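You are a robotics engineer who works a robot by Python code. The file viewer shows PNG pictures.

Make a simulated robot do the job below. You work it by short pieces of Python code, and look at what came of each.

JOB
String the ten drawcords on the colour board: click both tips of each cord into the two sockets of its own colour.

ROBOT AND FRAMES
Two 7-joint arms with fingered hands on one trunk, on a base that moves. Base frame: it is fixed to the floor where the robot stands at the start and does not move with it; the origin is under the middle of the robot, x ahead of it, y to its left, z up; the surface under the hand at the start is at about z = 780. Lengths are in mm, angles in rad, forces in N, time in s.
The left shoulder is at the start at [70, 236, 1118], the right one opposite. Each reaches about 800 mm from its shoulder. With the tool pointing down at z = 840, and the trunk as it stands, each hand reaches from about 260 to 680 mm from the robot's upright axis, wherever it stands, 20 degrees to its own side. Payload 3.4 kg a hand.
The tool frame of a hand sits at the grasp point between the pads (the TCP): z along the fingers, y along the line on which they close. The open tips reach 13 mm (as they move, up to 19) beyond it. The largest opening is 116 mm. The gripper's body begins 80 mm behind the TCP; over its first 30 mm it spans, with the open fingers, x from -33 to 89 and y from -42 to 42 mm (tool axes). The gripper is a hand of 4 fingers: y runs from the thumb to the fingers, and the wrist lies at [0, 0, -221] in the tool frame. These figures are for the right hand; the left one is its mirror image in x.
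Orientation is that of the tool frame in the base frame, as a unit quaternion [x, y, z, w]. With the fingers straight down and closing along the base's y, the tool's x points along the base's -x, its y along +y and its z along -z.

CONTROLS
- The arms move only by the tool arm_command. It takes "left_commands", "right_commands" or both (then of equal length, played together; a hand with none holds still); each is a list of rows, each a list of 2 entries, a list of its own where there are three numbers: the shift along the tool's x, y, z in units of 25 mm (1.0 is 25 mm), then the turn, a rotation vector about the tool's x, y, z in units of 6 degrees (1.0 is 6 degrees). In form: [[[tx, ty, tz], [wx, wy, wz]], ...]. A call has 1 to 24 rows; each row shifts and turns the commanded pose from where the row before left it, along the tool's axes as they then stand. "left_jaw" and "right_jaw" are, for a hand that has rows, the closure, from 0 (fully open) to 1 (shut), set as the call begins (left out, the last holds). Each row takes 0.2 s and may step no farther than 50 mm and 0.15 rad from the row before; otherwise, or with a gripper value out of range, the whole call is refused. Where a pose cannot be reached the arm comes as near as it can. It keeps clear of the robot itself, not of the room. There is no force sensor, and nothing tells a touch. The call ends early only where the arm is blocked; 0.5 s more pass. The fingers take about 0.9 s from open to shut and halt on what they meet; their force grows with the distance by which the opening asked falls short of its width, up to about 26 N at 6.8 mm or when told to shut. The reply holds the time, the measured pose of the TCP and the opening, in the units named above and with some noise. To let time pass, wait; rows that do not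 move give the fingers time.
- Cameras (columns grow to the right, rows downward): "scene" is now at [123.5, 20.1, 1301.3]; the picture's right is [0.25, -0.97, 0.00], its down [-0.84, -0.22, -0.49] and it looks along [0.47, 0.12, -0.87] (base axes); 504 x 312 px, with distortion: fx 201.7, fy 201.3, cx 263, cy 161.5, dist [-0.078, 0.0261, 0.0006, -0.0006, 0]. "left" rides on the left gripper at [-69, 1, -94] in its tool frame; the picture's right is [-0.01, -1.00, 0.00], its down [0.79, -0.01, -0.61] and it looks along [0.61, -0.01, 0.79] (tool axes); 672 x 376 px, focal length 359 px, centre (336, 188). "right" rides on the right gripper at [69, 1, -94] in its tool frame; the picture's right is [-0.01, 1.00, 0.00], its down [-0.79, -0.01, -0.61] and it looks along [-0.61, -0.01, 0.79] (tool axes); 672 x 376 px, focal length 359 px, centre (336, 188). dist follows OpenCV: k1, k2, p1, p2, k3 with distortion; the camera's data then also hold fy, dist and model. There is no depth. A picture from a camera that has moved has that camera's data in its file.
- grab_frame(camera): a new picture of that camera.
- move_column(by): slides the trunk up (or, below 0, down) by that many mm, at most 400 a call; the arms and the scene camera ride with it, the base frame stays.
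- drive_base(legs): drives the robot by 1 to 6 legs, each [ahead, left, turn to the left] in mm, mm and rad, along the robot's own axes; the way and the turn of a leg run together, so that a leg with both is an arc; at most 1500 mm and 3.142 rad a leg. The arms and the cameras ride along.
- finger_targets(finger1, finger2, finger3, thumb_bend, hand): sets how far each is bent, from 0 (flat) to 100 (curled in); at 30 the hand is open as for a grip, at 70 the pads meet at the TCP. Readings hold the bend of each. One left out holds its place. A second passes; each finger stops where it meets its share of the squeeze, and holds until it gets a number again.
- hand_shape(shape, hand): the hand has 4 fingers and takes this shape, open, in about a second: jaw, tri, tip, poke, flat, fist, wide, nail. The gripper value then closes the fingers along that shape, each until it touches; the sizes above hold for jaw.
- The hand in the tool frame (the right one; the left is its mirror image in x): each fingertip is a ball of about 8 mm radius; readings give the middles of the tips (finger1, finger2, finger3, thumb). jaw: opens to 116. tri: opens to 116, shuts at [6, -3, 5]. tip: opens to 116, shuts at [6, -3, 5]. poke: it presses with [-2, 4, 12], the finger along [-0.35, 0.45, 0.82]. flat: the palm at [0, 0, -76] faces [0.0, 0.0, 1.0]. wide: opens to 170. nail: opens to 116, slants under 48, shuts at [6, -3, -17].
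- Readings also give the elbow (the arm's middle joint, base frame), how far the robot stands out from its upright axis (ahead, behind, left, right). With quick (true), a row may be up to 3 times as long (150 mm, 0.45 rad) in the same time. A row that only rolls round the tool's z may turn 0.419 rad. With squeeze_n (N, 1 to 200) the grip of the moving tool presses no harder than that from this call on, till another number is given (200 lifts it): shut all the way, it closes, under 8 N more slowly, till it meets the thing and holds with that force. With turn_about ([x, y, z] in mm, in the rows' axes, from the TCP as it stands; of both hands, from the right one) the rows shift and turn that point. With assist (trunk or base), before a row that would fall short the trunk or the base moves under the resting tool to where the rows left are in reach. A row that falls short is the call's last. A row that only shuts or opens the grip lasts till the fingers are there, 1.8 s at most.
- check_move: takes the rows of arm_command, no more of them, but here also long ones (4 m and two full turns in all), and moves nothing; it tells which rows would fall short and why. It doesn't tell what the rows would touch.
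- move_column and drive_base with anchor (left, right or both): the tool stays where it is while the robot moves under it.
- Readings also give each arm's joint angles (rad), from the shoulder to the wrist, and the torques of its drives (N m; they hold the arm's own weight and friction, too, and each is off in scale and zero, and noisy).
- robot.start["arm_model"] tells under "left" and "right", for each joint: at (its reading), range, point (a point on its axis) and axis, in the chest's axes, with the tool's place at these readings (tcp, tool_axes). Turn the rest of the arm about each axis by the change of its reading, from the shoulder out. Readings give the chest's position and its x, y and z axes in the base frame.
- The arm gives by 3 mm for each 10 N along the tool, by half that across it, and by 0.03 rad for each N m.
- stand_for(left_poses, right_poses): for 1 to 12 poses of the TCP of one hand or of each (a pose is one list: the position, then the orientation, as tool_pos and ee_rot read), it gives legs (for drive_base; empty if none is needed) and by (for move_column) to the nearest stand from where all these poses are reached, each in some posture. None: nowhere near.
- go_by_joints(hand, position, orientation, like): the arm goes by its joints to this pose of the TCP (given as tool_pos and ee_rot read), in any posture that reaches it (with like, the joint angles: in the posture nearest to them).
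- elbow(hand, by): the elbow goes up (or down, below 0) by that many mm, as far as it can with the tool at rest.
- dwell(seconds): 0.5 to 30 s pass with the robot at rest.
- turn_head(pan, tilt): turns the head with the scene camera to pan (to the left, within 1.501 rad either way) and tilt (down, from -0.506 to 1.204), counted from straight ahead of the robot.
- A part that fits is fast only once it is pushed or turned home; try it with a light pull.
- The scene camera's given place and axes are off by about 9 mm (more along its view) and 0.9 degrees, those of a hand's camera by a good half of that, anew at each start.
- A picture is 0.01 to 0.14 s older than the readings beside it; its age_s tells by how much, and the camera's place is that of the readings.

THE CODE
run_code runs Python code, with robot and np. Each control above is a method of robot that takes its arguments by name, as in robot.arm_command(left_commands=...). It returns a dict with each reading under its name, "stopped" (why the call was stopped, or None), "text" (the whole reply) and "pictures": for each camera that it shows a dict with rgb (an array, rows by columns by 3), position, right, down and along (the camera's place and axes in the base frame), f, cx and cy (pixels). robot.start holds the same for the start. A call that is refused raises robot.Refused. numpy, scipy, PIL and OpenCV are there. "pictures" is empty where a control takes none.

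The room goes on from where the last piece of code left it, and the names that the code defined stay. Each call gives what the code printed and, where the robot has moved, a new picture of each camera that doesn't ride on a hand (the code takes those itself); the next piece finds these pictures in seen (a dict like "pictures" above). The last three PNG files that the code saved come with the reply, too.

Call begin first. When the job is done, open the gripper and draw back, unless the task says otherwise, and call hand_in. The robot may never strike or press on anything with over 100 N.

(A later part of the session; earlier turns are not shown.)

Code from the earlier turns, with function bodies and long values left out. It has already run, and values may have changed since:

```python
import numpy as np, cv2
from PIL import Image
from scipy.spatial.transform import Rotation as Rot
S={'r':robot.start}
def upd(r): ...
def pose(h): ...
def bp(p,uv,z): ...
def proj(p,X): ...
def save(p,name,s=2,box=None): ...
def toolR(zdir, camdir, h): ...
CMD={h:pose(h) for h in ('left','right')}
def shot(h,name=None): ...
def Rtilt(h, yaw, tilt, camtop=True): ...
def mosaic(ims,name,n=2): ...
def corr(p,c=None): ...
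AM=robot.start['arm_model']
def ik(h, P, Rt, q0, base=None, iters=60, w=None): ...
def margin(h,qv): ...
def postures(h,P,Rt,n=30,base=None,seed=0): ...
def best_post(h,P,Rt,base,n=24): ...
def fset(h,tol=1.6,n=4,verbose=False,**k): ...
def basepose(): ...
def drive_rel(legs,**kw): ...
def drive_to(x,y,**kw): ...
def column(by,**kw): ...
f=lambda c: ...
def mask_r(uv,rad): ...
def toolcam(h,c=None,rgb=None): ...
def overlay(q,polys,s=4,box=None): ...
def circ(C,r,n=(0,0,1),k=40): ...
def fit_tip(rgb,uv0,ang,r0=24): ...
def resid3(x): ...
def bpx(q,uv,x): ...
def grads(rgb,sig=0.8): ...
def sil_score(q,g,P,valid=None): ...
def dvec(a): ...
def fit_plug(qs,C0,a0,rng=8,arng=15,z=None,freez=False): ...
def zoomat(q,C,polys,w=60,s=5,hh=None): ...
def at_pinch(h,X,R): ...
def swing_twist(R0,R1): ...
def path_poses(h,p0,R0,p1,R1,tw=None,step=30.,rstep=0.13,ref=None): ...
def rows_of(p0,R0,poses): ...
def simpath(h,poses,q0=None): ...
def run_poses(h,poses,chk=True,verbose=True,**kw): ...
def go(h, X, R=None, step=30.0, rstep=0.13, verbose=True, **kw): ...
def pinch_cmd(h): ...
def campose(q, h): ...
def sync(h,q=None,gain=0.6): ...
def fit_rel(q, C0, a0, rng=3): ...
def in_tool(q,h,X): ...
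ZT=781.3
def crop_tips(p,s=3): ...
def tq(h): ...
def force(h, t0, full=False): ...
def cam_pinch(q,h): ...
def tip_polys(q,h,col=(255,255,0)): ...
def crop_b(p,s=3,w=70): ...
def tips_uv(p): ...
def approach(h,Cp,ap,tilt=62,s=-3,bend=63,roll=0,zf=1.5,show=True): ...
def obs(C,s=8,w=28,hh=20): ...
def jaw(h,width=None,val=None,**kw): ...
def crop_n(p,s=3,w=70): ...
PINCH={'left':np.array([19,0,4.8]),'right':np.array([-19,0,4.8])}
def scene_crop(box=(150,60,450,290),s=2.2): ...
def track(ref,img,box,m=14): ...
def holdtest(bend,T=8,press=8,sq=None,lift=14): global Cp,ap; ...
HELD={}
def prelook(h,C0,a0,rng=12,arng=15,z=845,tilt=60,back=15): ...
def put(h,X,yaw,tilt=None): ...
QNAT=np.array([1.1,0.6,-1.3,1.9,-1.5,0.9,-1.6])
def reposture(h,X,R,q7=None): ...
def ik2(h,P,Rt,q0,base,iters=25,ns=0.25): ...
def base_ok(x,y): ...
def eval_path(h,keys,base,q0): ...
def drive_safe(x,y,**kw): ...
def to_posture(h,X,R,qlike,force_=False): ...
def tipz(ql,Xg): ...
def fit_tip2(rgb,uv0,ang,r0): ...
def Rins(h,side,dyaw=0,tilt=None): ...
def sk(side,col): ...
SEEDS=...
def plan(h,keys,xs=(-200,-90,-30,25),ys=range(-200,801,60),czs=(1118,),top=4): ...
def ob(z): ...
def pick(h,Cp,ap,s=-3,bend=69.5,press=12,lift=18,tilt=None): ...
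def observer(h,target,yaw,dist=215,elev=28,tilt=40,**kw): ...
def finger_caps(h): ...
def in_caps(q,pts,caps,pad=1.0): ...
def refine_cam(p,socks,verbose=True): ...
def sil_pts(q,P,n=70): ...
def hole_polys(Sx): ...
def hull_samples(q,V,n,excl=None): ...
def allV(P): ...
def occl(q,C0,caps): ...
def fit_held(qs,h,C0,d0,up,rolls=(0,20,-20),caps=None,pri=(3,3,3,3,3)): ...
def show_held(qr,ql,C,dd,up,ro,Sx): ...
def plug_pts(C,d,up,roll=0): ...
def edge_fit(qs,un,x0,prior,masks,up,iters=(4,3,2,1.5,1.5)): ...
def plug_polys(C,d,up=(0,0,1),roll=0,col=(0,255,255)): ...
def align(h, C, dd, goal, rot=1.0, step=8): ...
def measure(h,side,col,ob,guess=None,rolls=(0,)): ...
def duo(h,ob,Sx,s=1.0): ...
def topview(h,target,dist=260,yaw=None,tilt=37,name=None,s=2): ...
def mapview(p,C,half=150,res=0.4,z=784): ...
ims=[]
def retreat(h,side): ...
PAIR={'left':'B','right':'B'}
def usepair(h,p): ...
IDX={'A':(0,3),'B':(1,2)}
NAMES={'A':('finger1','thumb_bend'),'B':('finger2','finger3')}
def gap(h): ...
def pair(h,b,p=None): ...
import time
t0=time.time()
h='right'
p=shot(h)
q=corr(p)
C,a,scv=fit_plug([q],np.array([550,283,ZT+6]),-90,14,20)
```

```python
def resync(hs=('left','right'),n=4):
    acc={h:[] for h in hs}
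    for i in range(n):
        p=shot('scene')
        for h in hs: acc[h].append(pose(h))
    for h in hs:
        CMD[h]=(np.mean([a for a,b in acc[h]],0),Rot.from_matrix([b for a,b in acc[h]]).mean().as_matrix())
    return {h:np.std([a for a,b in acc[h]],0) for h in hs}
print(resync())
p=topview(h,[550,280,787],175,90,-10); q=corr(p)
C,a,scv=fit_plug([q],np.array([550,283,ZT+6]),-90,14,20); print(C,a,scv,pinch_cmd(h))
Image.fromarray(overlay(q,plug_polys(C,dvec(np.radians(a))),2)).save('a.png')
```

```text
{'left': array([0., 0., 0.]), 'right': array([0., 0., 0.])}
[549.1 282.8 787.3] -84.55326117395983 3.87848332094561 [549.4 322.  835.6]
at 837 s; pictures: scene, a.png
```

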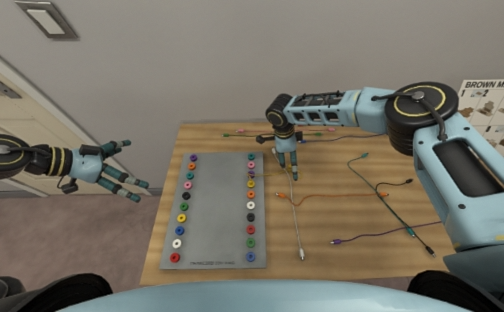

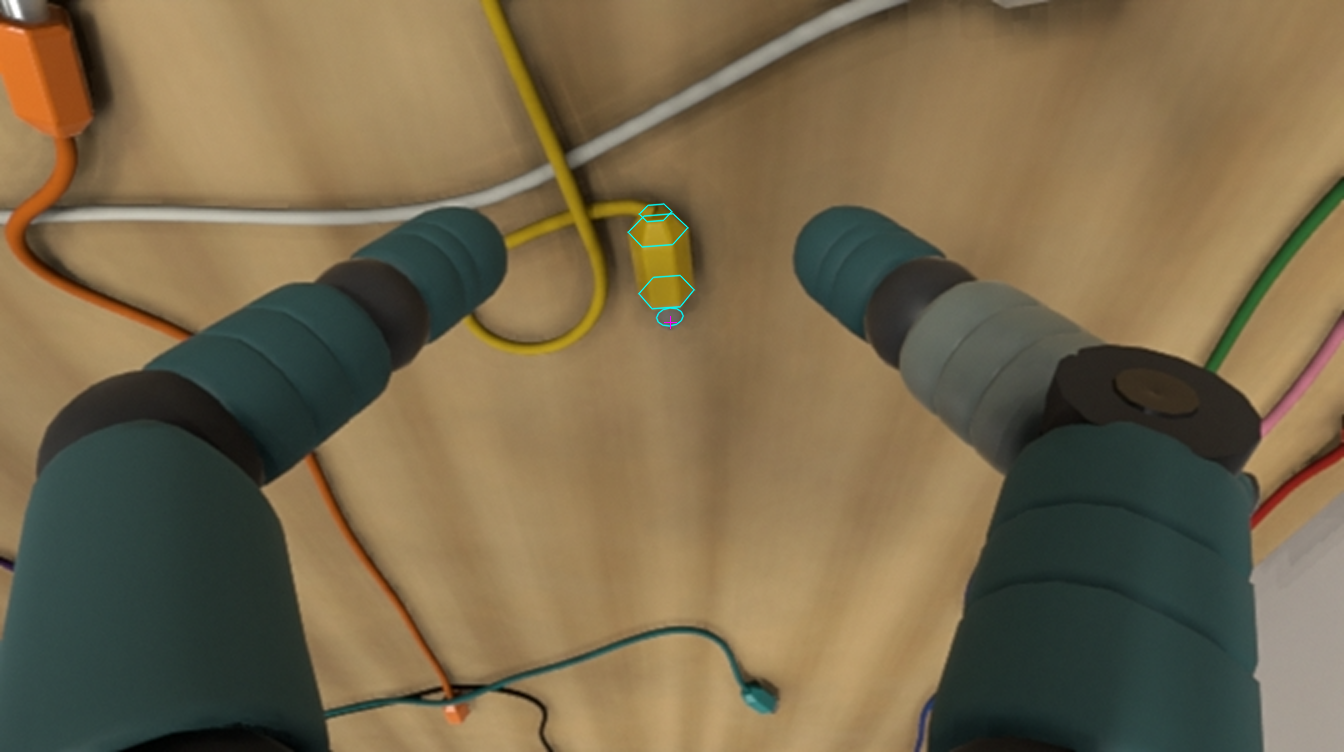

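```python
def pin_approach(h,Cp,ap,tilt=-10,s=15.8,bend=64.5,zf=1.5,dy=0):
    d=dvec(np.radians(ap)); Rg=Rtilt(h,ap+180+dy,tilt)
    X=Cp+s*d; X[2]=812
    go(h,X,Rg,step=15,verbose=False)
    pair(h,bend); pair(h,bend)
    p=shot(h); q=corr(p); sync(h,q,0.7); C2,a2,scv=fit_plug([q],Cp,ap,6,10); pc=cam_pinch(q,h)
    d=dvec(np.radians(a2)); Rg=Rtilt(h,a2+180+dy,tilt)
    X=pinch_cmd(h)+(C2+s*d-pc)*[1,1,0]; X[2]=797; go(h,X,Rg,step=6,verbose=False)
    p=shot(h); q=corr(p); C3,a3,scv=fit_plug([q],C2,a2,2,4); pc=cam_pinch(q,h); d=dvec(np.radians(a3))
    X=X+(C3+s*d-pc)*[1,1,0]; X[2]=794; go(h,X,Rg,verbose=False); t0=tq(h)
    for i in range(14):
        X[2]-=0.8; go(h,X,Rg,verbose=False); F=force(h,t0)
        if F>zf: break
    p=shot(h); q=corr(p); C4,a4,scv=fit_plug([q],C3,a3,2,4); pc=cam_pinch(q,h); d=dvec(np.radians(a4))
    print('touch at',round(X[2],1),'F',round(F,1),'plug',C4,round(a4,1),'s',round((pc-C4)@d,1),'lat',round(np.cross(d,pc-C4)[2],1),'dz',round(pc[2]-C4[2],1))
    return X,Rg,t0,C4,a4,p
def pinzoom(p,polys=[],s=4,w=70,hh=55):
    q=corr(p); return zoomat(q,cam_pinch(q,p['hand']),polys,w,s,hh)
X,Rg,t0,Cp,ap,p=pin_approach(h,C,a)
Image.fromarray(pinzoom(p,plug_polys(Cp,dvec(np.radians(ap))),6,90,70)).save('a.png')
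```

```text
touch at 789.2 F 3.6 plug [548.9 284.4 787.3] -83.7 s 17.1 lat -1.3 dz 3.1
at 844 s; pictures: scene, a.png
```

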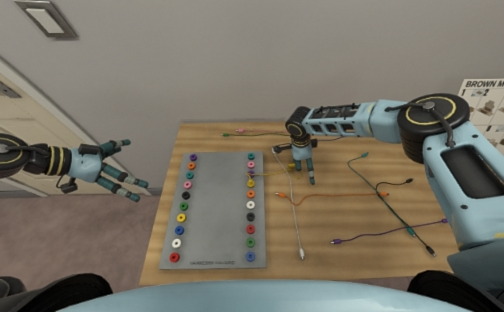

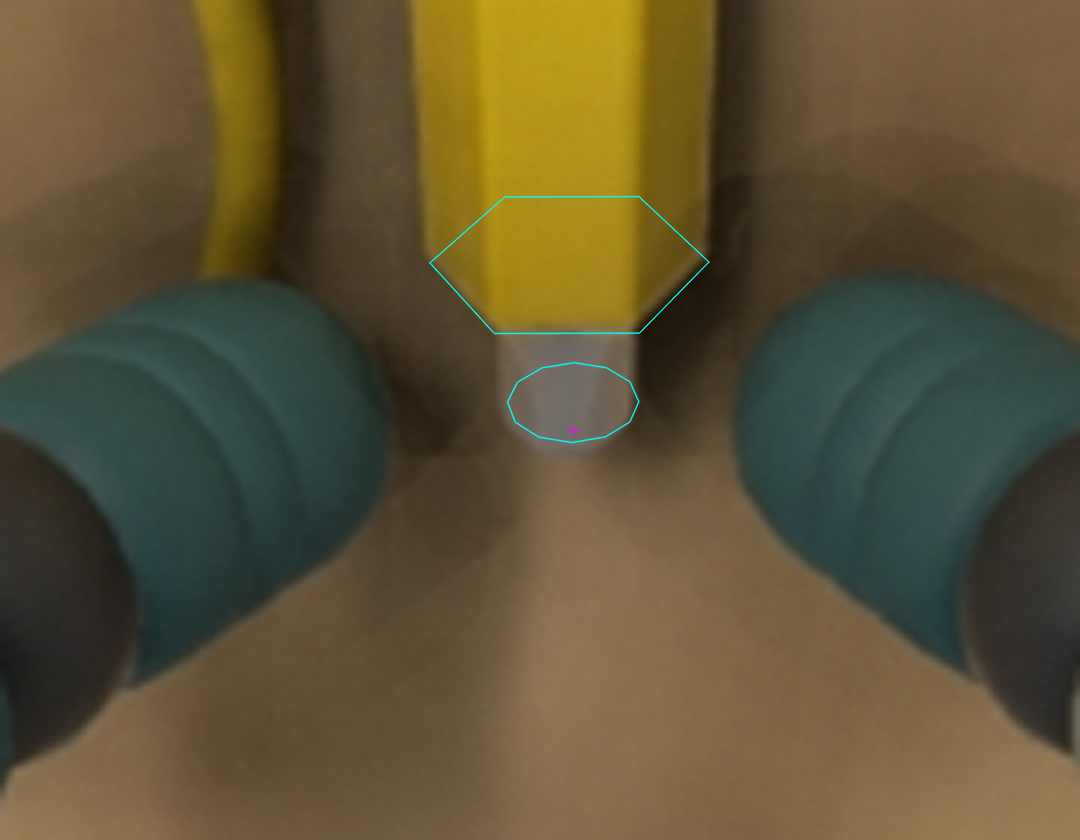

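```python
d=dvec(np.radians(ap))
X=X-d*1.0; go(h,X+[0,0,1.5],Rg,verbose=False); pair(h,66.5); go(h,X,Rg,verbose=False); print(force(h,t0),gap(h))
X[2]-=1.0; go(h,X,Rg,verbose=False); print(force(h,t0))
pa=shot(h)
pair(h,72); upd(robot.dwell(seconds=0.7)); print(force(h,t0),gap(h),S['r']['right_bend'],S['r']['right_fingertips'])
pb=shot(h)
go(h,X+[0,0,15],Rg,verbose=False); pc_=shot(h); print(gap(h))
upd(robot.dwell(seconds=3)); pd=shot(h); print(gap(h),S['r']['right_fingertips'])
mosaic([pinzoom(x,[],4,70,60) for x in (pa,pb,pc_,pd)],'a.png')
```

```text
1.3014586496358955 28.200000000000003
2.1864882401016383
5.987845525289801 10.8 [72.0, 3.0, 1.0, 71.0] [[19.4, 5.2, 3.4], [-18.9, 90.2, -10.0], [-19.5, -91.2, -10.1], [18.6, -5.6, 4.5]]
12.600000000000001
11.600000000000001 [[19.4, 5.2, 3.4], [-18.9, 90.2, -10.0], [-19.5, -91.2, -10.1], [18.8, -6.4, 4.0]]
at 852 s; pictures: scene, a.png
```

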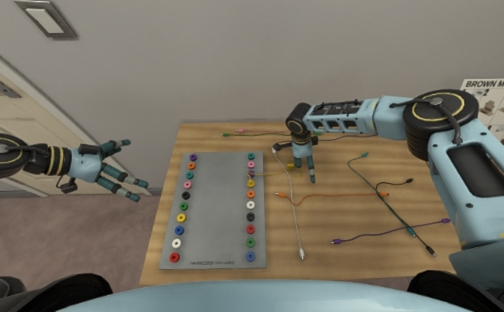

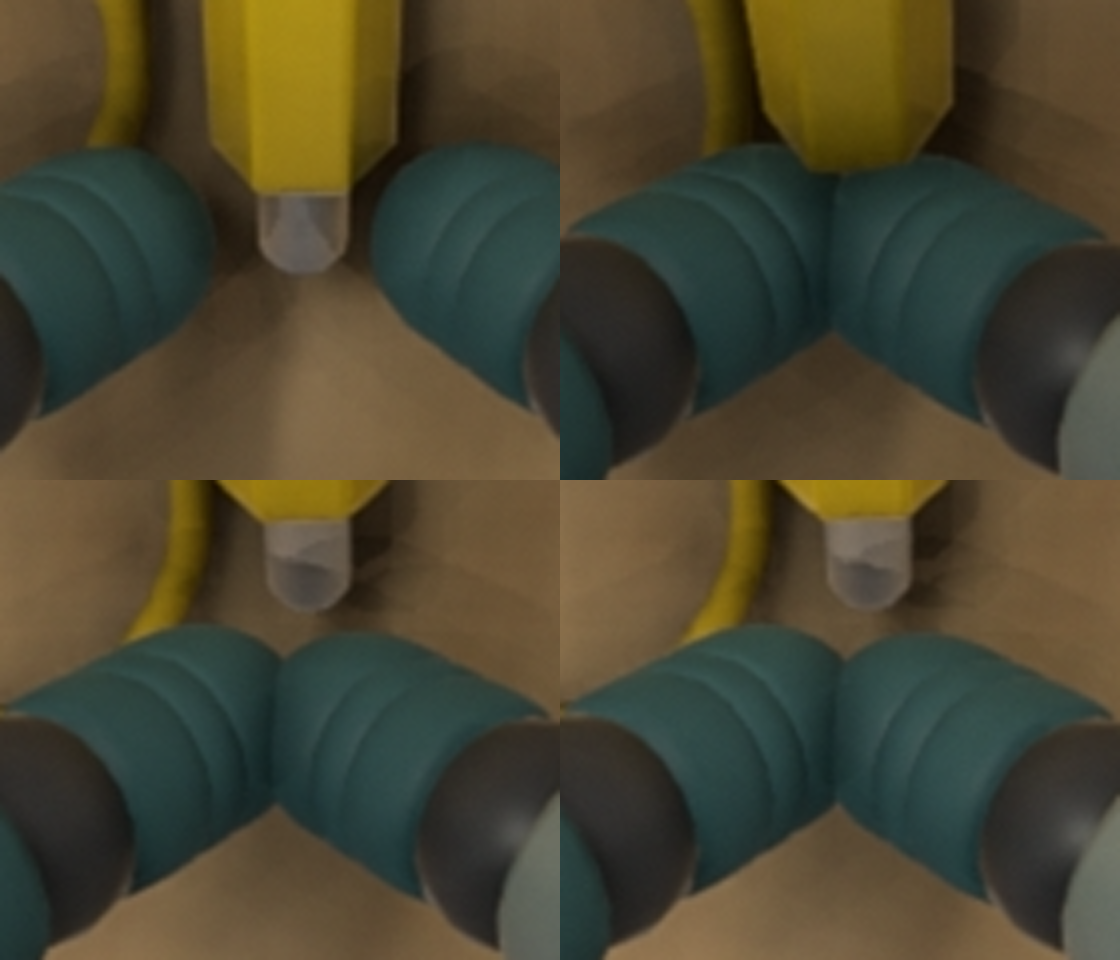

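```python
pair(h,60)
p=shot(h); q=corr(p); C,a,scv=fit_plug([q],Cp,ap,8,15); print(C,a,scv)
X,Rg,t0,Cp,ap,p=pin_approach(h,C,a,bend=66)
pa=p
X[2]-=0.7; go(h,X,Rg,verbose=False); pair(h,56); print(force(h,t0)); pb=shot(h)
pair(h,65); print(force(h,t0),gap(h)); pc_=shot(h)
q=corr(pc_); C4,a4,scv=fit_plug([q],Cp,ap,2,4); pc=cam_pinch(q,h); d=dvec(np.radians(a4)); print('s',round((pc-C4)@d,1),'lat',round(np.cross(d,pc-C4)[2],1),'dz',round(pc[2]-C4[2],1))
mosaic([pinzoom(x,[],3,95,70) for x in (pa,pb,pc_)],'a.png')
```

```text
[549.  287.  787.3] -82.3708624424325 3.6585274908514447
touch at 789.2 F 1.8 plug [549.3 288.3 787.3] -81.9 s 16.2 lat -1.2 dz 2.9
1.1483724913085682
1.117093904097227 20.2
s 15.7 lat -2.4 dz 3.1
at 863 s; pictures: scene, a.png
```

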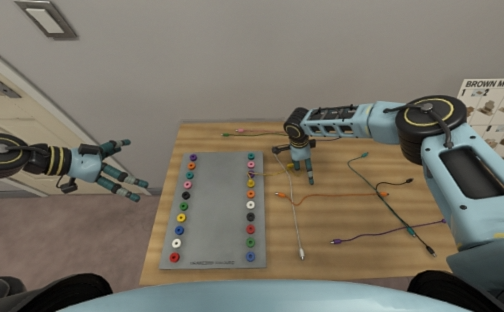

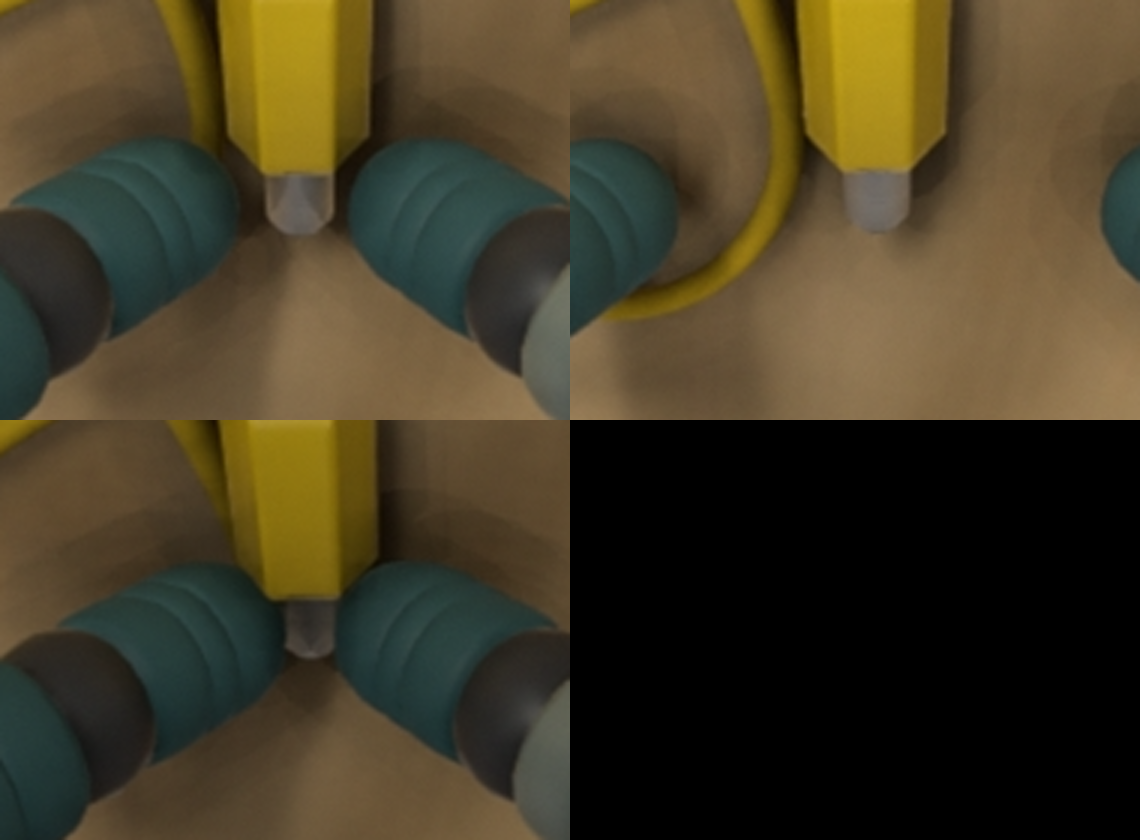

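```python
print(S['r']['right_bend'],gap(h))
pair(h,63); print(gap(h))
for i in range(8):
    X[2]-=0.8; go(h,X,Rg,verbose=False); F=force(h,t0); print(round(X[2],1),round(F,1),end='; ')
    if F>9: break
pa=shot(h)
pair(h,66); print(gap(h),force(h,t0)); pair(h,69); upd(robot.dwell(seconds=0.7)); print(gap(h),force(h,t0),S['r']['right_bend']); pb=shot(h)
go(h,X+[0,0,18],Rg,verbose=False); pc_=shot(h); print(gap(h))
upd(robot.dwell(seconds=3)); pd=shot(h); print(gap(h),S['r']['right_fingertips'])
mosaic([pinzoom(x,[],3,95,70) for x in (pa,pb,pc_,pd)],'a.png')
```

```text
[68.0, 3.0, 1.0, 68.0] 20.2
34.9
787.7 7.1; 786.9 5.2; 786.1 6.7; 785.3 10.6; 25.8 5.994888291386892
18.5 10.235805816459417 [66.0, 3.0, 1.0, 71.0]
31.8
31.8 [[18.5, 12.5, 2.6], [-18.9, 90.2, -10.0], [-19.5, -91.2, -10.1], [15.4, -19.3, 8.2]]
at 875 s; pictures: scene, a.png
```

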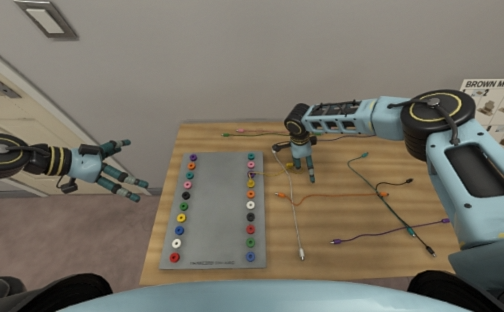

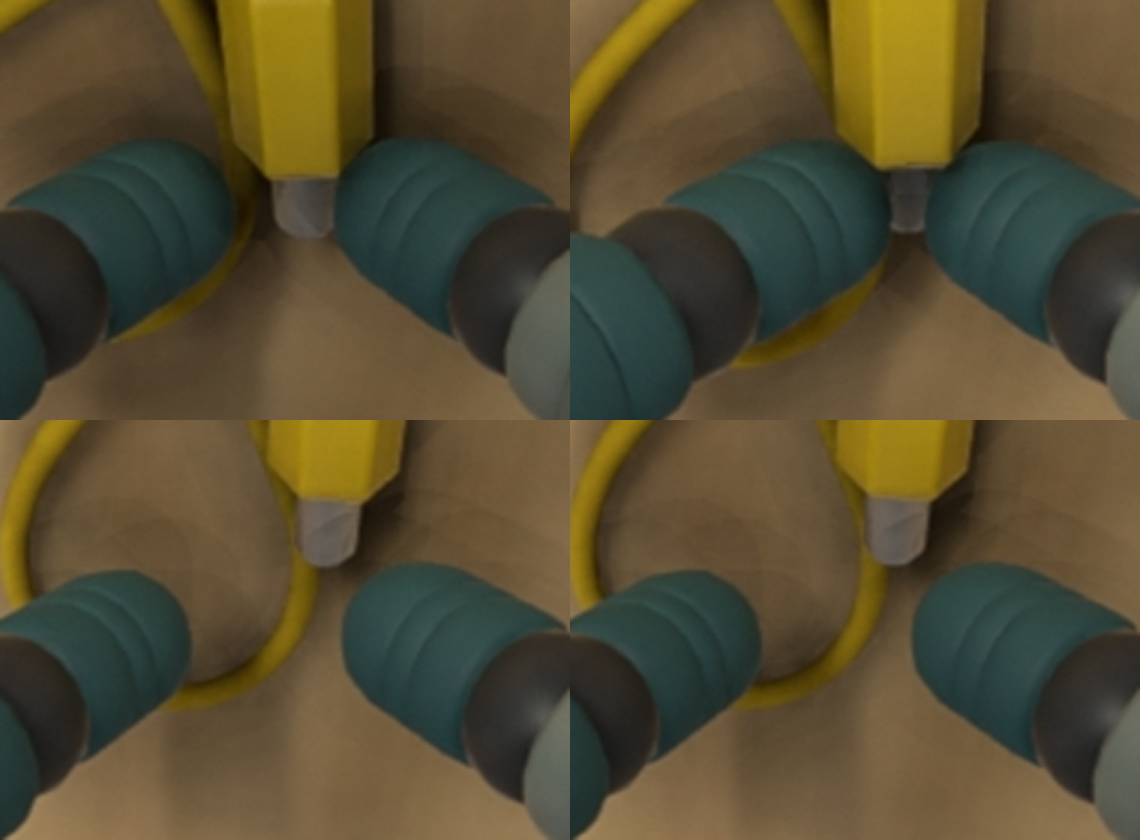

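```python
go(h,pinch_cmd(h)+[0,0,50],verbose=False)
fset(h,finger1=2,thumb_bend=2,finger2=60,finger3=60,verbose=True)
usepair(h,'B')
go(h,[550,250,850],Rtilt(h,96,60))
p=shot(h); q=corr(p); sync(h,q,0.8); C,a,scv=fit_plug([q],Cp,ap,10,20); print(C,a,scv)
X,Rg,t0,Cp,ap,p=pin_approach(h,C,a,tilt=66,bend=64)
mosaic([pinzoom(p,plug_polys(Cp,dvec(np.radians(ap))),5,95,70)],'a.png',1)
```

```text
right {'finger1': 2, 'thumb_bend': 2, 'finger2': 60, 'finger3': 60} calls 4 [[18.1, 90.2, -9.1], [-19.8, 21.7, 4.7], [-18.5, -23.8, 5.5], [18.6, -91.0, -9.8]] [2.0, 60.0, 60.0, 0.0]
right pinch at [551.  250.4 848.6] err [ 1.   0.3 -1.4] rot [ 5.1 -2.8 -0.3] q [1.05, 0.67, -1.5, 0.94, 2.54, -1.2, -0.32]
[553.6 289.2 787.3] -85.2092638482599 3.548885179886042
touch at 786.0 F 2.8 plug [553.  289.5 787.3] -86.7 s 16.1 lat -1.1 dz 1.2
at 894 s; pictures: scene, a.png
```

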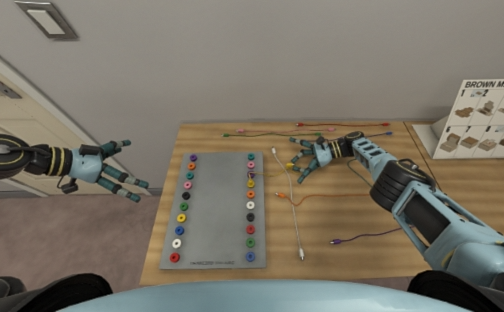

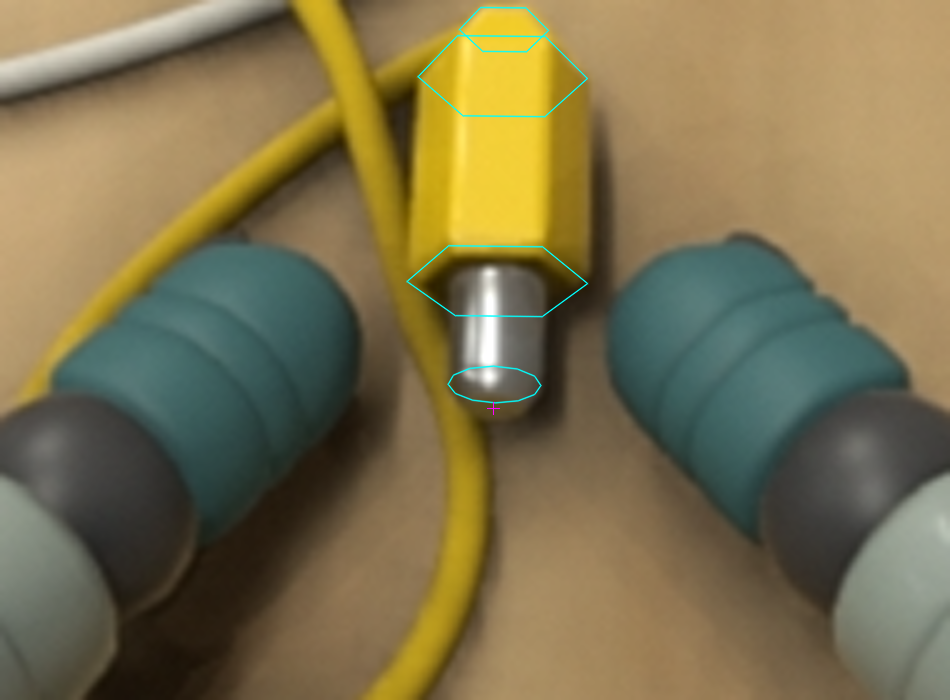

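```python
pair(h,66)
X[2]-=max(0,(9-force(h,t0)))/3; go(h,X,Rg,verbose=False); print(force(h,t0),gap(h))
pa=shot(h)
pair(h,70); upd(robot.dwell(seconds=0.7)); print(gap(h),force(h,t0),S['r']['right_bend']); pb=shot(h)
go(h,X+[0,0,20],Rg,verbose=False); pc_=shot(h); print(gap(h))
upd(robot.dwell(seconds=3)); pd=shot(h); print(gap(h),S['r']['right_fingertips'])
mosaic([pinzoom(x,[],3,95,75) for x in (pa,pb,pc_,pd)],'a.png')
```

```text
3.801584089601979 21.6
17.2 3.622738087326777 [2.0, 68.0, 70.0, 0.0]
19.7
17.7 [[18.1, 90.2, -9.1], [-18.6, 10.2, 3.2], [-19.2, -7.5, 4.5], [18.6, -91.0, -9.8]]
at 902 s; pictures: scene, a.png
```

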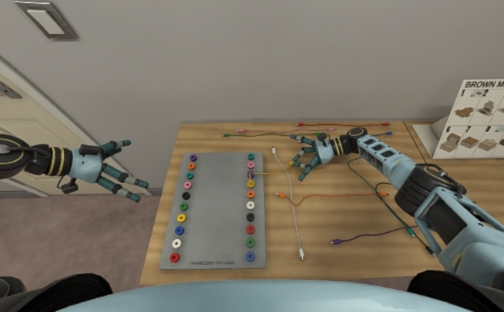

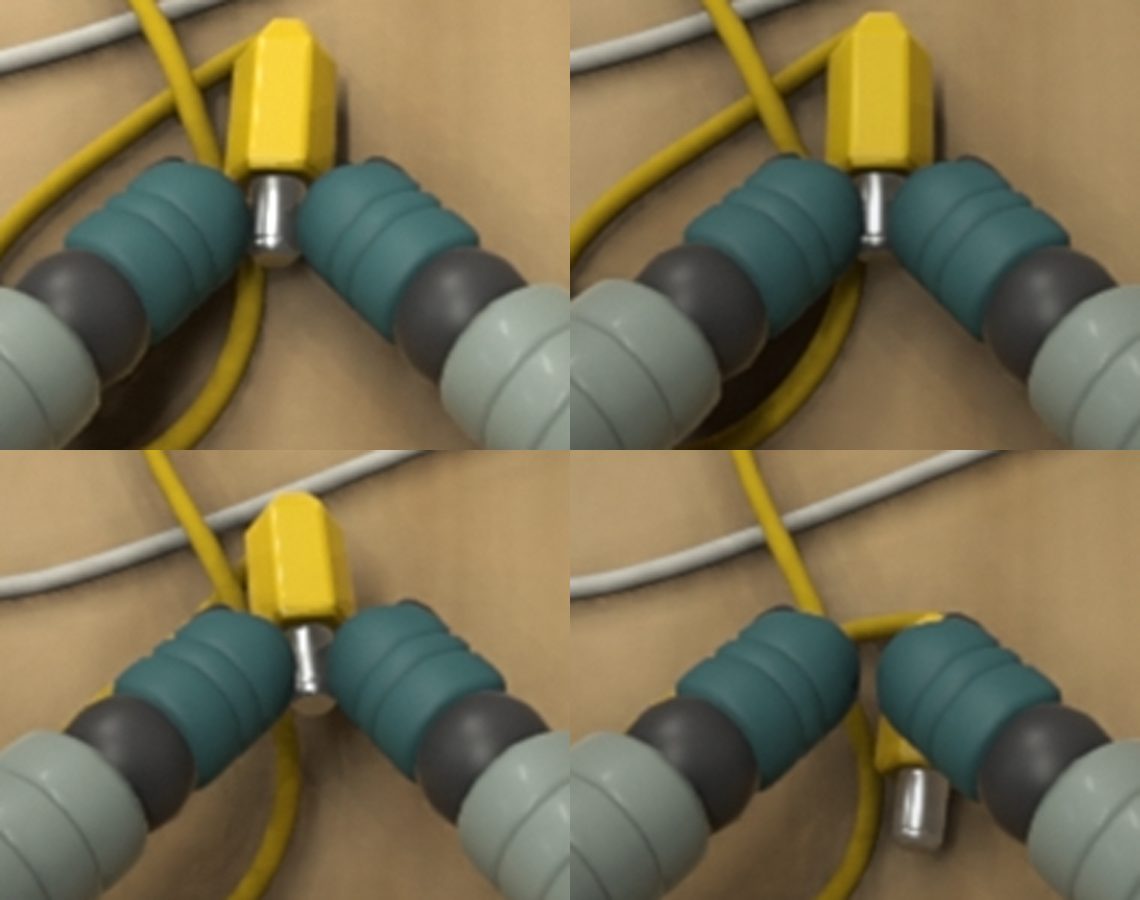

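```python
def approach2(h,Cp,ap,front=False,tilt=71,s=None,bend=63,zf=1.5):
    s=(4 if front else -3) if s is None else s; off=180 if front else 0
    d=dvec(np.radians(ap)); Rg=Rtilt(h,ap+off,tilt)
    X=Cp+s*d; X[2]=808
    go(h,X,Rg,step=15,verbose=False)
    pair(h,bend); pair(h,bend)
    p=shot(h); q=corr(p); sync(h,q,0.7); C2,a2,scv=fit_plug([q],Cp,ap,6,10); pc=cam_pinch(q,h)
    d=dvec(np.radians(a2)); Rg=Rtilt(h,a2+off,tilt)
    X=pinch_cmd(h)+(C2+s*d-pc)*[1,1,0]; X[2]=796; go(h,X,Rg,step=6,verbose=False)
    p=shot(h); q=corr(p); C3,a3,scv=fit_plug([q],C2,a2,2,4); pc=cam_pinch(q,h); d=dvec(np.radians(a3))
    X=X+(C3+s*d-pc)*[1,1,0]; X[2]=794; go(h,X,Rg,verbose=False); t0=tq(h)
    for i in range(16):
        X[2]-=0.9; go(h,X,Rg,verbose=False); F=force(h,t0)
        if F>zf and X[2]<791.5: break
    p=shot(h); q=corr(p); C4,a4,scv=fit_plug([q],C3,a3,2,4); pc=cam_pinch(q,h); d=dvec(np.radians(a4))
    print('touch at',round(X[2],1),'F',round(F,1),'plug',C4,round(a4,1),'s',round((pc-C4)@d,1),'lat',round(np.cross(d,pc-C4)[2],1),'dz',round(pc[2]-C4[2],1),'score',round(scv,2))
    return X,Rg,t0,C4,a4,p
def pick2(h,Cp,ap,front=False,s=None,bend=69.5,press=11,lift=18,tilt=71):
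    X,Rg,t0,Cp,ap,p=approach2(h,Cp,ap,front,tilt,s)
    q=corr(p); tp,tR=campose(q,h); d=dvec(np.radians(ap))
    pair(h,66)
    for i in range(3):
        F=force(h,t0)
        if F>press-2.5: break
        X[2]-=min(2.5,(press-F)/3); go(h,X,Rg,verbose=False)
    pair(h,67); pair(h,bend); upd(robot.dwell(seconds=0.8)); F=force(h,t0)
    p0=shot(h); go(h,X+[0,0,lift],Rg,step=20,verbose=False); p1=shot(h)
    print('press',round(F,1),'z',round(X[2],1),'gap',round(gap(h),1),S['r'][h+'_bend'])
    Ct=tR.T@(Cp-tp); Ct[1]=0
    HELD[h]=dict(p0=p0,p1=p1,C=Cp,a=ap,R=Rg,Ct=Ct,dt=Rg.T@d,ut=Rg.T@np.array([0,0,1.]),ro=0)
    return p,p0,p1
pair(h,60)
go(h,[555,250,840],Rtilt(h,95,62))
p=shot(h); q=corr(p); sync(h,q,0.8); C,a,scv=fit_plug([q],np.array([557,282,787.3]),-87,12,20); print(C,a,scv)
Image.fromarray(overlay(q,plug_polys(C,dvec(np.radians(a))),1.5 and 2)).save('a.png')
for ro in (90,-90):
    d=dvec(np.radians(-90)); Rh=Rot.from_rotvec(d*np.radians(ro)).as_matrix()@Rtilt('right',90,71)
    print('roll',ro,'camera side',Rh[:,0])
    pl=plan('right',[([555,280,790],Rtilt('right',90,71)),([520,270,915],Rtilt('right',90,71)),([500,270,915],Rh)],xs=(25,),ys=(300,400),czs=(1118,1230),top=4)
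pl=plan('left',[([500,280,915],Rtilt('left',-90,80)),([480,400,1050],Rtilt('left',-90,0)),([470,450,1080],Rtilt('left',0,0)),([470,450,1080],Rtilt('left',90,-10)),(sk('L','yellow')+[0,0,15],Rtilt('left',90,-10))],xs=(25,),ys=(300,400),czs=(1118,1230,1330),top=6)
```

```text
right pinch at [551.5 250.8 842. ] err [-3.5  0.7  2. ] rot [ 2.5 -2.6 -3.1] q [0.92, 0.64, -1.25, 0.89, 2.37, -1.26, -0.29]
[561.4 278.5 787.3] -90.17732317014037 3.7246246083427335
roll 90 camera side [-0.9  0.3  0. ]
  0.39 base(25,400) cz 1118 [0.8, 0.7, -1.0, 1.1, 2.3, -1.2, -0.1]
  0.27 base(25,300) cz 1118 [0.9, 0.6, -1.2, 1.1, 2.4, -1.0, -0.1]
roll -90 camera side [0.9 0.3 0. ]
  0.32 base(25,300) cz 1118 [0.8, 0.5, -0.9, 1.1, 2.1, -1.1, 0.0]
  0.28 base(25,400) cz 1118 [0.7, 0.6, -0.8, 1.1, 2.2, -1.3, -0.1]
  0.36 base(25,300) cz 1230 [0.6, 0.6, -1.0, 1.4, 2.3, -0.9, -0.1]
  0.36 base(25,400) cz 1230 [0.7, 0.3, -1.1, 1.3, 2.2, -0.8, -0.0]
  0.35 base(25,300) cz 1330 [0.6, 0.4, -1.0, 0.9, 2.4, -1.0, -0.4]
  0.27 base(25,400) cz 1330 [0.6, 0.1, -1.0, 0.8, 2.3, -0.9, -0.4]
  0.21 base(25,400) cz 1118 [0.9, 0.4, -1.1, 1.6, 2.1, -0.7, 0.4]
  0.21 base(25,300) cz 1118 [0.9, 0.7, -1.1, 1.7, 2.4, -0.8, 0.2]
at 904 s; pictures: scene, a.png
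```

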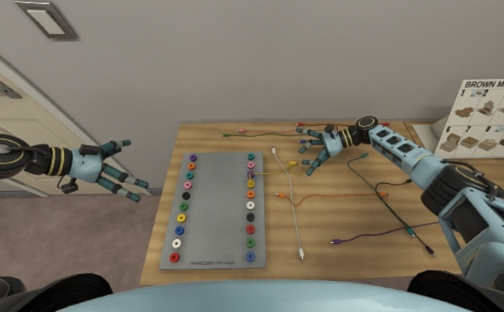

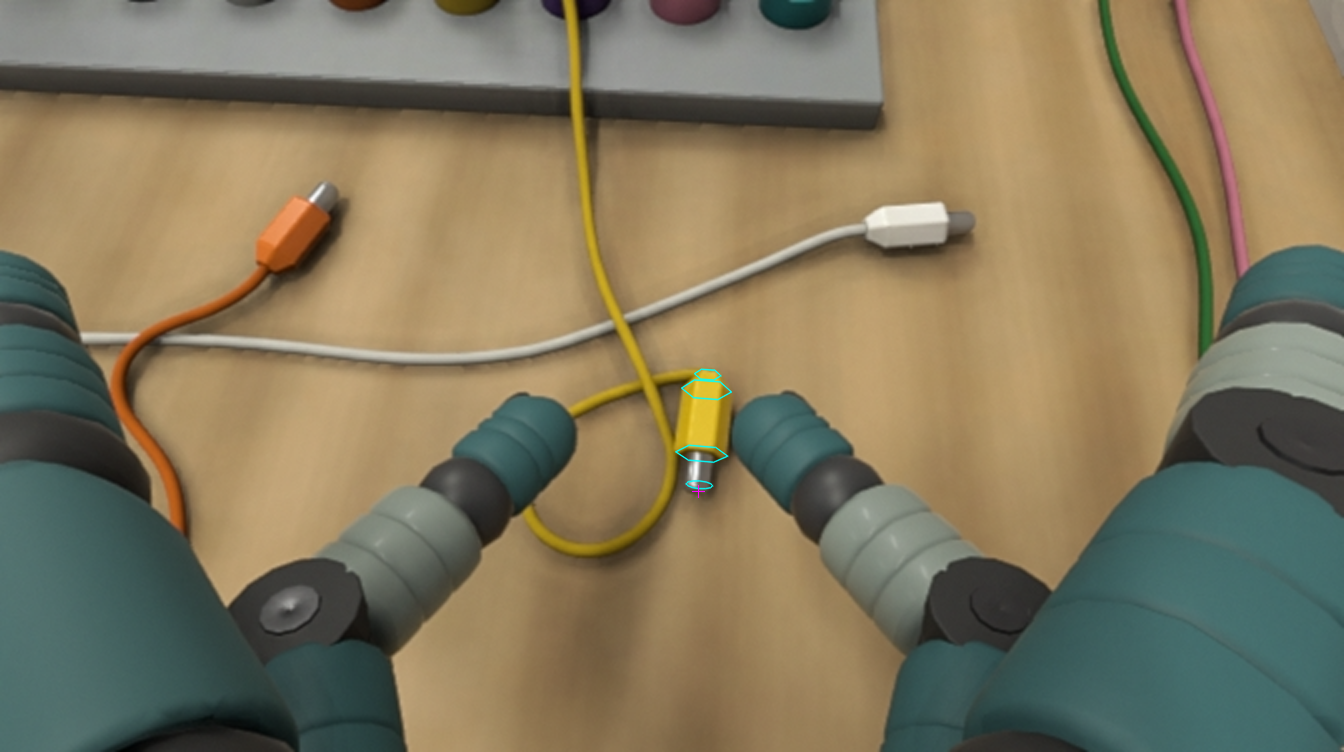

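```python
go('right',[555,240,920],Rtilt('right',90,60))
go('left',[440,680,1130])
column(-70); resync()
to_posture('left',[480,520,1060],Rtilt('left',-90,60),[0.8,0.5,-1.1,1.5,2.15,-0.8,0.2])
fset('left',finger1=2,thumb_bend=2,finger2=59,finger3=59,verbose=True)
resync()
go('left',[500,400,980],Rtilt('left',-90,75))
print(S['r']['left_elbow'],S['r']['right_elbow'])
```

```text
right pinch at [554.8 239.5 924.5] err [-0.2 -0.5  4.5] rot [-0.3 -0.9  4.4] q [0.98, 0.86, -1.21, 1.26, 2.32, -1.15, 0.0]
left pinch at [ 440.   679.7 1129. ] err [ 0.  -0.3 -0.9] rot [2.8 1.4 1.2] q [1.03, 1.88, -0.89, 2.21, -0.94, 1.02, 0.89]
chest [30.5, 394.4, 1156.0] [array([2. , 0.1, 1.1]), array([-1. ,  1.2, -2.5])]
by joints [1.1, 1.11, -0.9, 1.87, 2.26, -1.18, 0.62] [-0.8  0.  -0.4]
left {'finger1': 2, 'thumb_bend': 2, 'finger2': 59, 'finger3': 59} calls 4 [[-19.4, 91.1, -9.4], [18.8, 23.6, 5.1], [18.0, -23.9, 4.4], [-19.3, -91.1, -9.5]] [1.0, 59.0, 59.0, 5.0]
left pinch at [500.7 397.4 981.9] err [ 0.8 -2.6  1.9] rot [ 1.1  2.8 -5.7] q [0.88, 0.78, -0.99, 1.74, 2.23, -0.87, 0.4]
[268.8, 807.6, 1034.2] [268.7, -31.2, 1054.5]
at 918 s; pictures: scene
```

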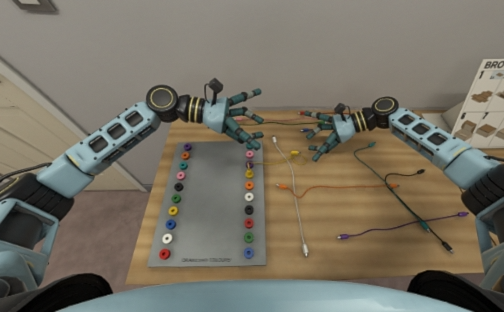

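```python
h='right'
go(h,[560,262,840],Rtilt(h,90,66))
p,p0,p1=pick2(h,C,a,front=True)
mosaic([pinzoom(x,[],3,95,75) for x in (p,p0,p1)],'a.png',3)
```

```text
right pinch at [560.6 262.1 839.3] err [ 0.7  0.2 -0.7] rot [-1.   1.5 -7.5] q [0.92, 0.77, -1.18, 1.17, 2.4, -1.14, -0.1]
touch at 785.9 F 5.5 plug [560.9 277.8 787.3] -91.9 s 4.5 lat 0.4 dz 0.7 score 3.34
press 10.7 z 783.9 gap 26.0 [2.0, 66.0, 67.0, 0.0]
at 935 s; pictures: scene, a.png
```

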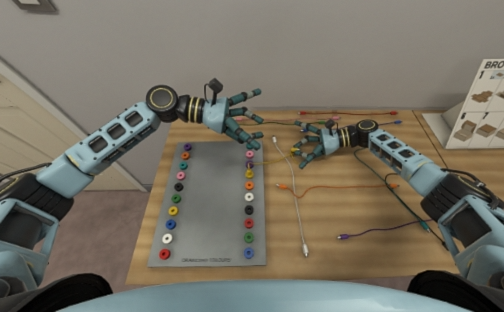

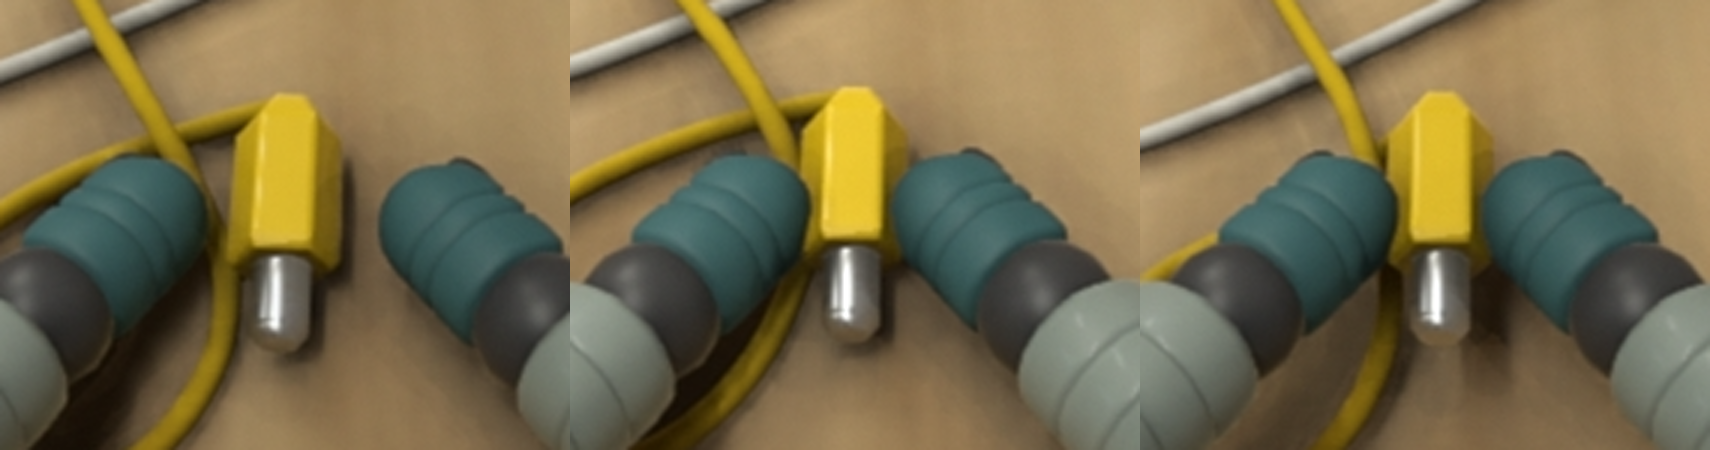

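```python
def other(h): return 'left' if h=='right' else 'right'
def held_pose(h,cmd=False):
    tp,tR=CMD[h] if cmd else pose(h); H=HELD[h]; return tp+tR@H['Ct'],tR@H['dt'],tR@H['ut']
def finger_caps(h):
    tp,tR=pose(h); T=np.array(S['r'][h+'_fingertips']); caps=[]
    for k in (1,2):
        sg=1 if k==1 else -1; a=T[k]; b=a+[0,sg*30,-42]; caps.append((tp+tR@a,tp+tR@b,8.8))
    return caps
def Rtake(h,d,up,r=10):
    c=np.cross(d,up); c/=np.linalg.norm(c); c=c if c[2]>0 else -c; r=np.radians(r)
    return toolR(d*np.cos(r)-c*np.sin(r),c*np.cos(r)+d*np.sin(r),h),c
def present(h,X,yaw,roll):
    # plug level, heading yaw, rolled about its axis
    H=HELD[h]; d=dvec(np.radians(yaw)); up=Rot.from_rotvec(d*np.radians(roll)).apply([0,0,1.])
    R=np.c_[d,up,np.cross(d,up)]@np.c_[H['dt'],H['ut'],np.cross(H['dt'],H['ut'])].T
    return go(h,X,R,step=20,rstep=0.11,verbose=False)
go(h,[545,272,880],step=15,verbose=False)
present(h,[505,270,915],-90,90)
C,d,up=held_pose(h,True); Rm,c=Rtake('left',d,up)
go('left',C-40*d+c*25,Rm,step=25)
pr=shot('right'); pl_=shot('left'); qs=[corr(pr),corr(pl_)]
C,d,up=held_pose(h); print(C,d,up,gap(h))
mosaic([zoomat(q,C,plug_polys(C,d,up),110,3,90) for q in qs],'a.png')
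```

```text
left pinch at [506.5 312.9 940.2] err [ 0.8 -1.8  0.3] rot [ 6.8 -0.4 -7.1] q [0.83, 0.53, -1.06, 1.57, 2.18, -0.76, 0.28]
[506.3 273.4 914. ] [-0. -1.  0.] [-1.  0. -0.] 12.6
at 943 s; pictures: scene, a.png
```

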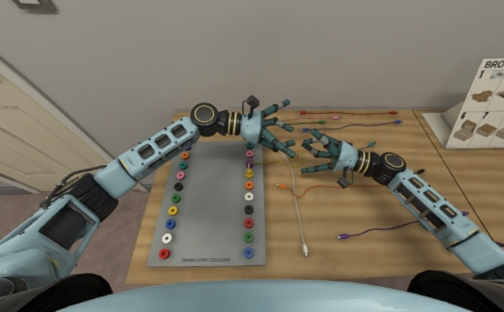

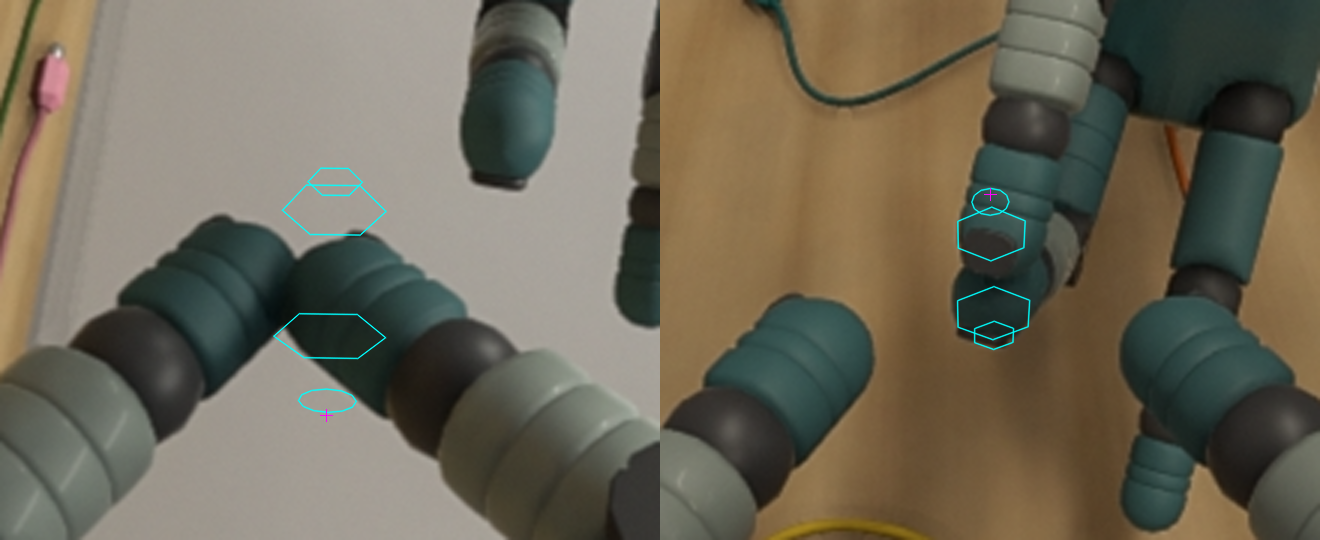

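```python
go('left',[500,420,1000],Rtilt('left',-90,70))
go(h,[520,240,915],Rtilt(h,90,55)); pair(h,58)
p=topview(h,[520,310,787],220,90,50); save(p,'a.png',2)
```

```text
left pinch at [ 501.8  421.1 1001.5] err [1.8 1.1 1.5] rot [-0.2 -0.5 -3.1] q [0.99, 0.86, -1.02, 1.78, 2.2, -0.92, 0.51]
right pinch at [520.2 239.8 915.1] err [ 0.2 -0.2  0.1] rot [-2.9  0.7 -4.4] q [0.92, 1.01, -1.0, 1.62, 2.13, -1.16, 0.33]
at 949 s; pictures: scene, a.png
```

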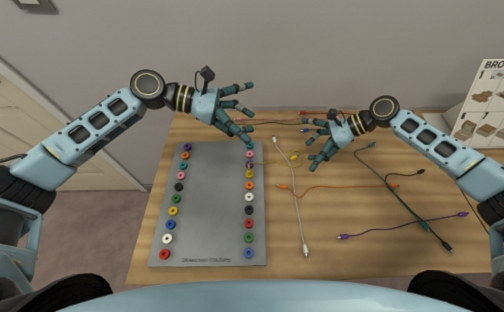

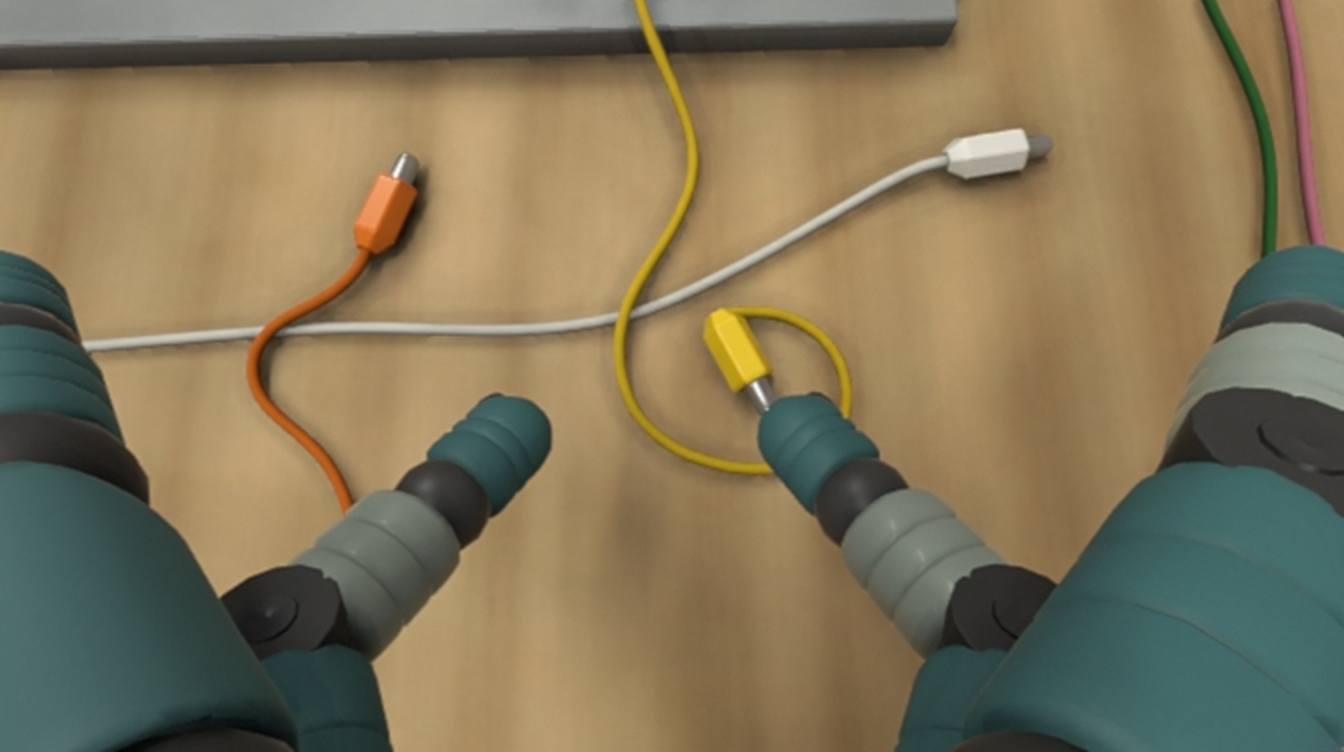

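```python
def findplug(p,uv,a0,rng=8,arng=20):
    q=corr(p); C=bp(q,np.array(uv)/2.,ZT+6); C,a,scv=fit_plug([q],C,a0,rng,arng); print('plug',C,round(a,1),round(scv,2)); return C,a
C,a=findplug(p,(738,352),-62)
def setsq(h,n): return upd(robot.arm_command(**{h+'_commands':[[[0,0,0],[0,0,0]]]},squeeze_n=n))
def watch(h,T,p0,Cp,ap):
    q=corr(p0); d=dvec(np.radians(ap)); uf=proj(q,Cp+9.5*d+[0,0,4])[0].astype(int); ur=proj(q,Cp-11*d+[0,0,5])[0].astype(int)
    bf=(uf[0]-9,uf[1]-10,uf[0]+9,uf[1]+10); br=(ur[0]-9,ur[1]-10,ur[0]+9,ur[1]+12)
    c0=S['r']['clock']; out=[]; ims=[]
    while True:
        p=shot(h); a1,m1=track(p0['rgb'],p['rgb'],bf); a2,m2=track(p0['rgb'],p['rgb'],br)
        out.append((round(S['r']['clock']-c0,1),float(a1[1]),float(a2[1]),round(gap(h),1))); ims.append(pinzoom(p,[],2,60,65))
        if S['r']['clock']-c0>T or gap(h)<20: break
        upd(robot.dwell(seconds=2.5))
    print(out); return ims
go(h,C+[0,0,45]+10*dvec(np.radians(a)),Rtilt(h,a+180,66))
X,Rg,t0,Cp,ap,p=approach2(h,C,a,True,71,bend=63)
F=force(h,t0); X[2]+=F/2.5+0.3; go(h,X,Rg,verbose=False,squeeze_n=6); print('F',force(h,t0))
pair(h,72); print(gap(h),S['r'][h+'_bend'],force(h,t0)); upd(robot.dwell(seconds=1)); p0=shot(h); print(gap(h))
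go(h,X+[0,0,12],Rg,verbose=False)
ims=[pinzoom(p0,[],2,60,65)]+watch(h,14,p0,Cp,ap); mosaic(ims,'a.png',4)
```

```text
plug [538.9 282.5 787.3] -64.7 4.19
right pinch at [546.6 273.  831.5] err [ 3.3 -0.5 -0.8] rot [ 3.6 -7.1 -3. ] q [1.08, 0.32, -1.06, 0.43, 2.13, -1.77, -0.43]
CHECK: right hand would fall short: row 1, 2 (row 1: the arm is stretched; short by 6.0 mm and 0.017 rad; the last pose is in reach with the trunk moved by -50.0 mm; with assist the robot looks for a place from which the rows are in reach)
Traceback (most recent call last):
  File "code102", line 16, in <module>
    X,Rg,t0,Cp,ap,p=approach2(h,C,a,True,71,bend=63)
                    ~~~~~~~~~^^^^^^^^^^^^^^^^^^^^^^^
  File "code97", line 5, in approach2
    go(h,X,Rg,step=15,verbose=False)
    ~~^^^^^^^^^^^^^^^^^^^^^^^^^^^^^^
  File "code25", line 51, in go
    return run_poses(h,poses,verbose=verbose,**kw)
  File "code25", line 34, in run_poses
    if 'every row is in reach' not in c['text']: print('CHECK:',c['text'].split('\n')[0]); raise RuntimeError('unreachable')
                                                                                           ^^^^^^^^^^^^^^^^^^^^^^^^^^^^^^^^^
RuntimeError: unreachable
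at 951 s; pictures: scene
```

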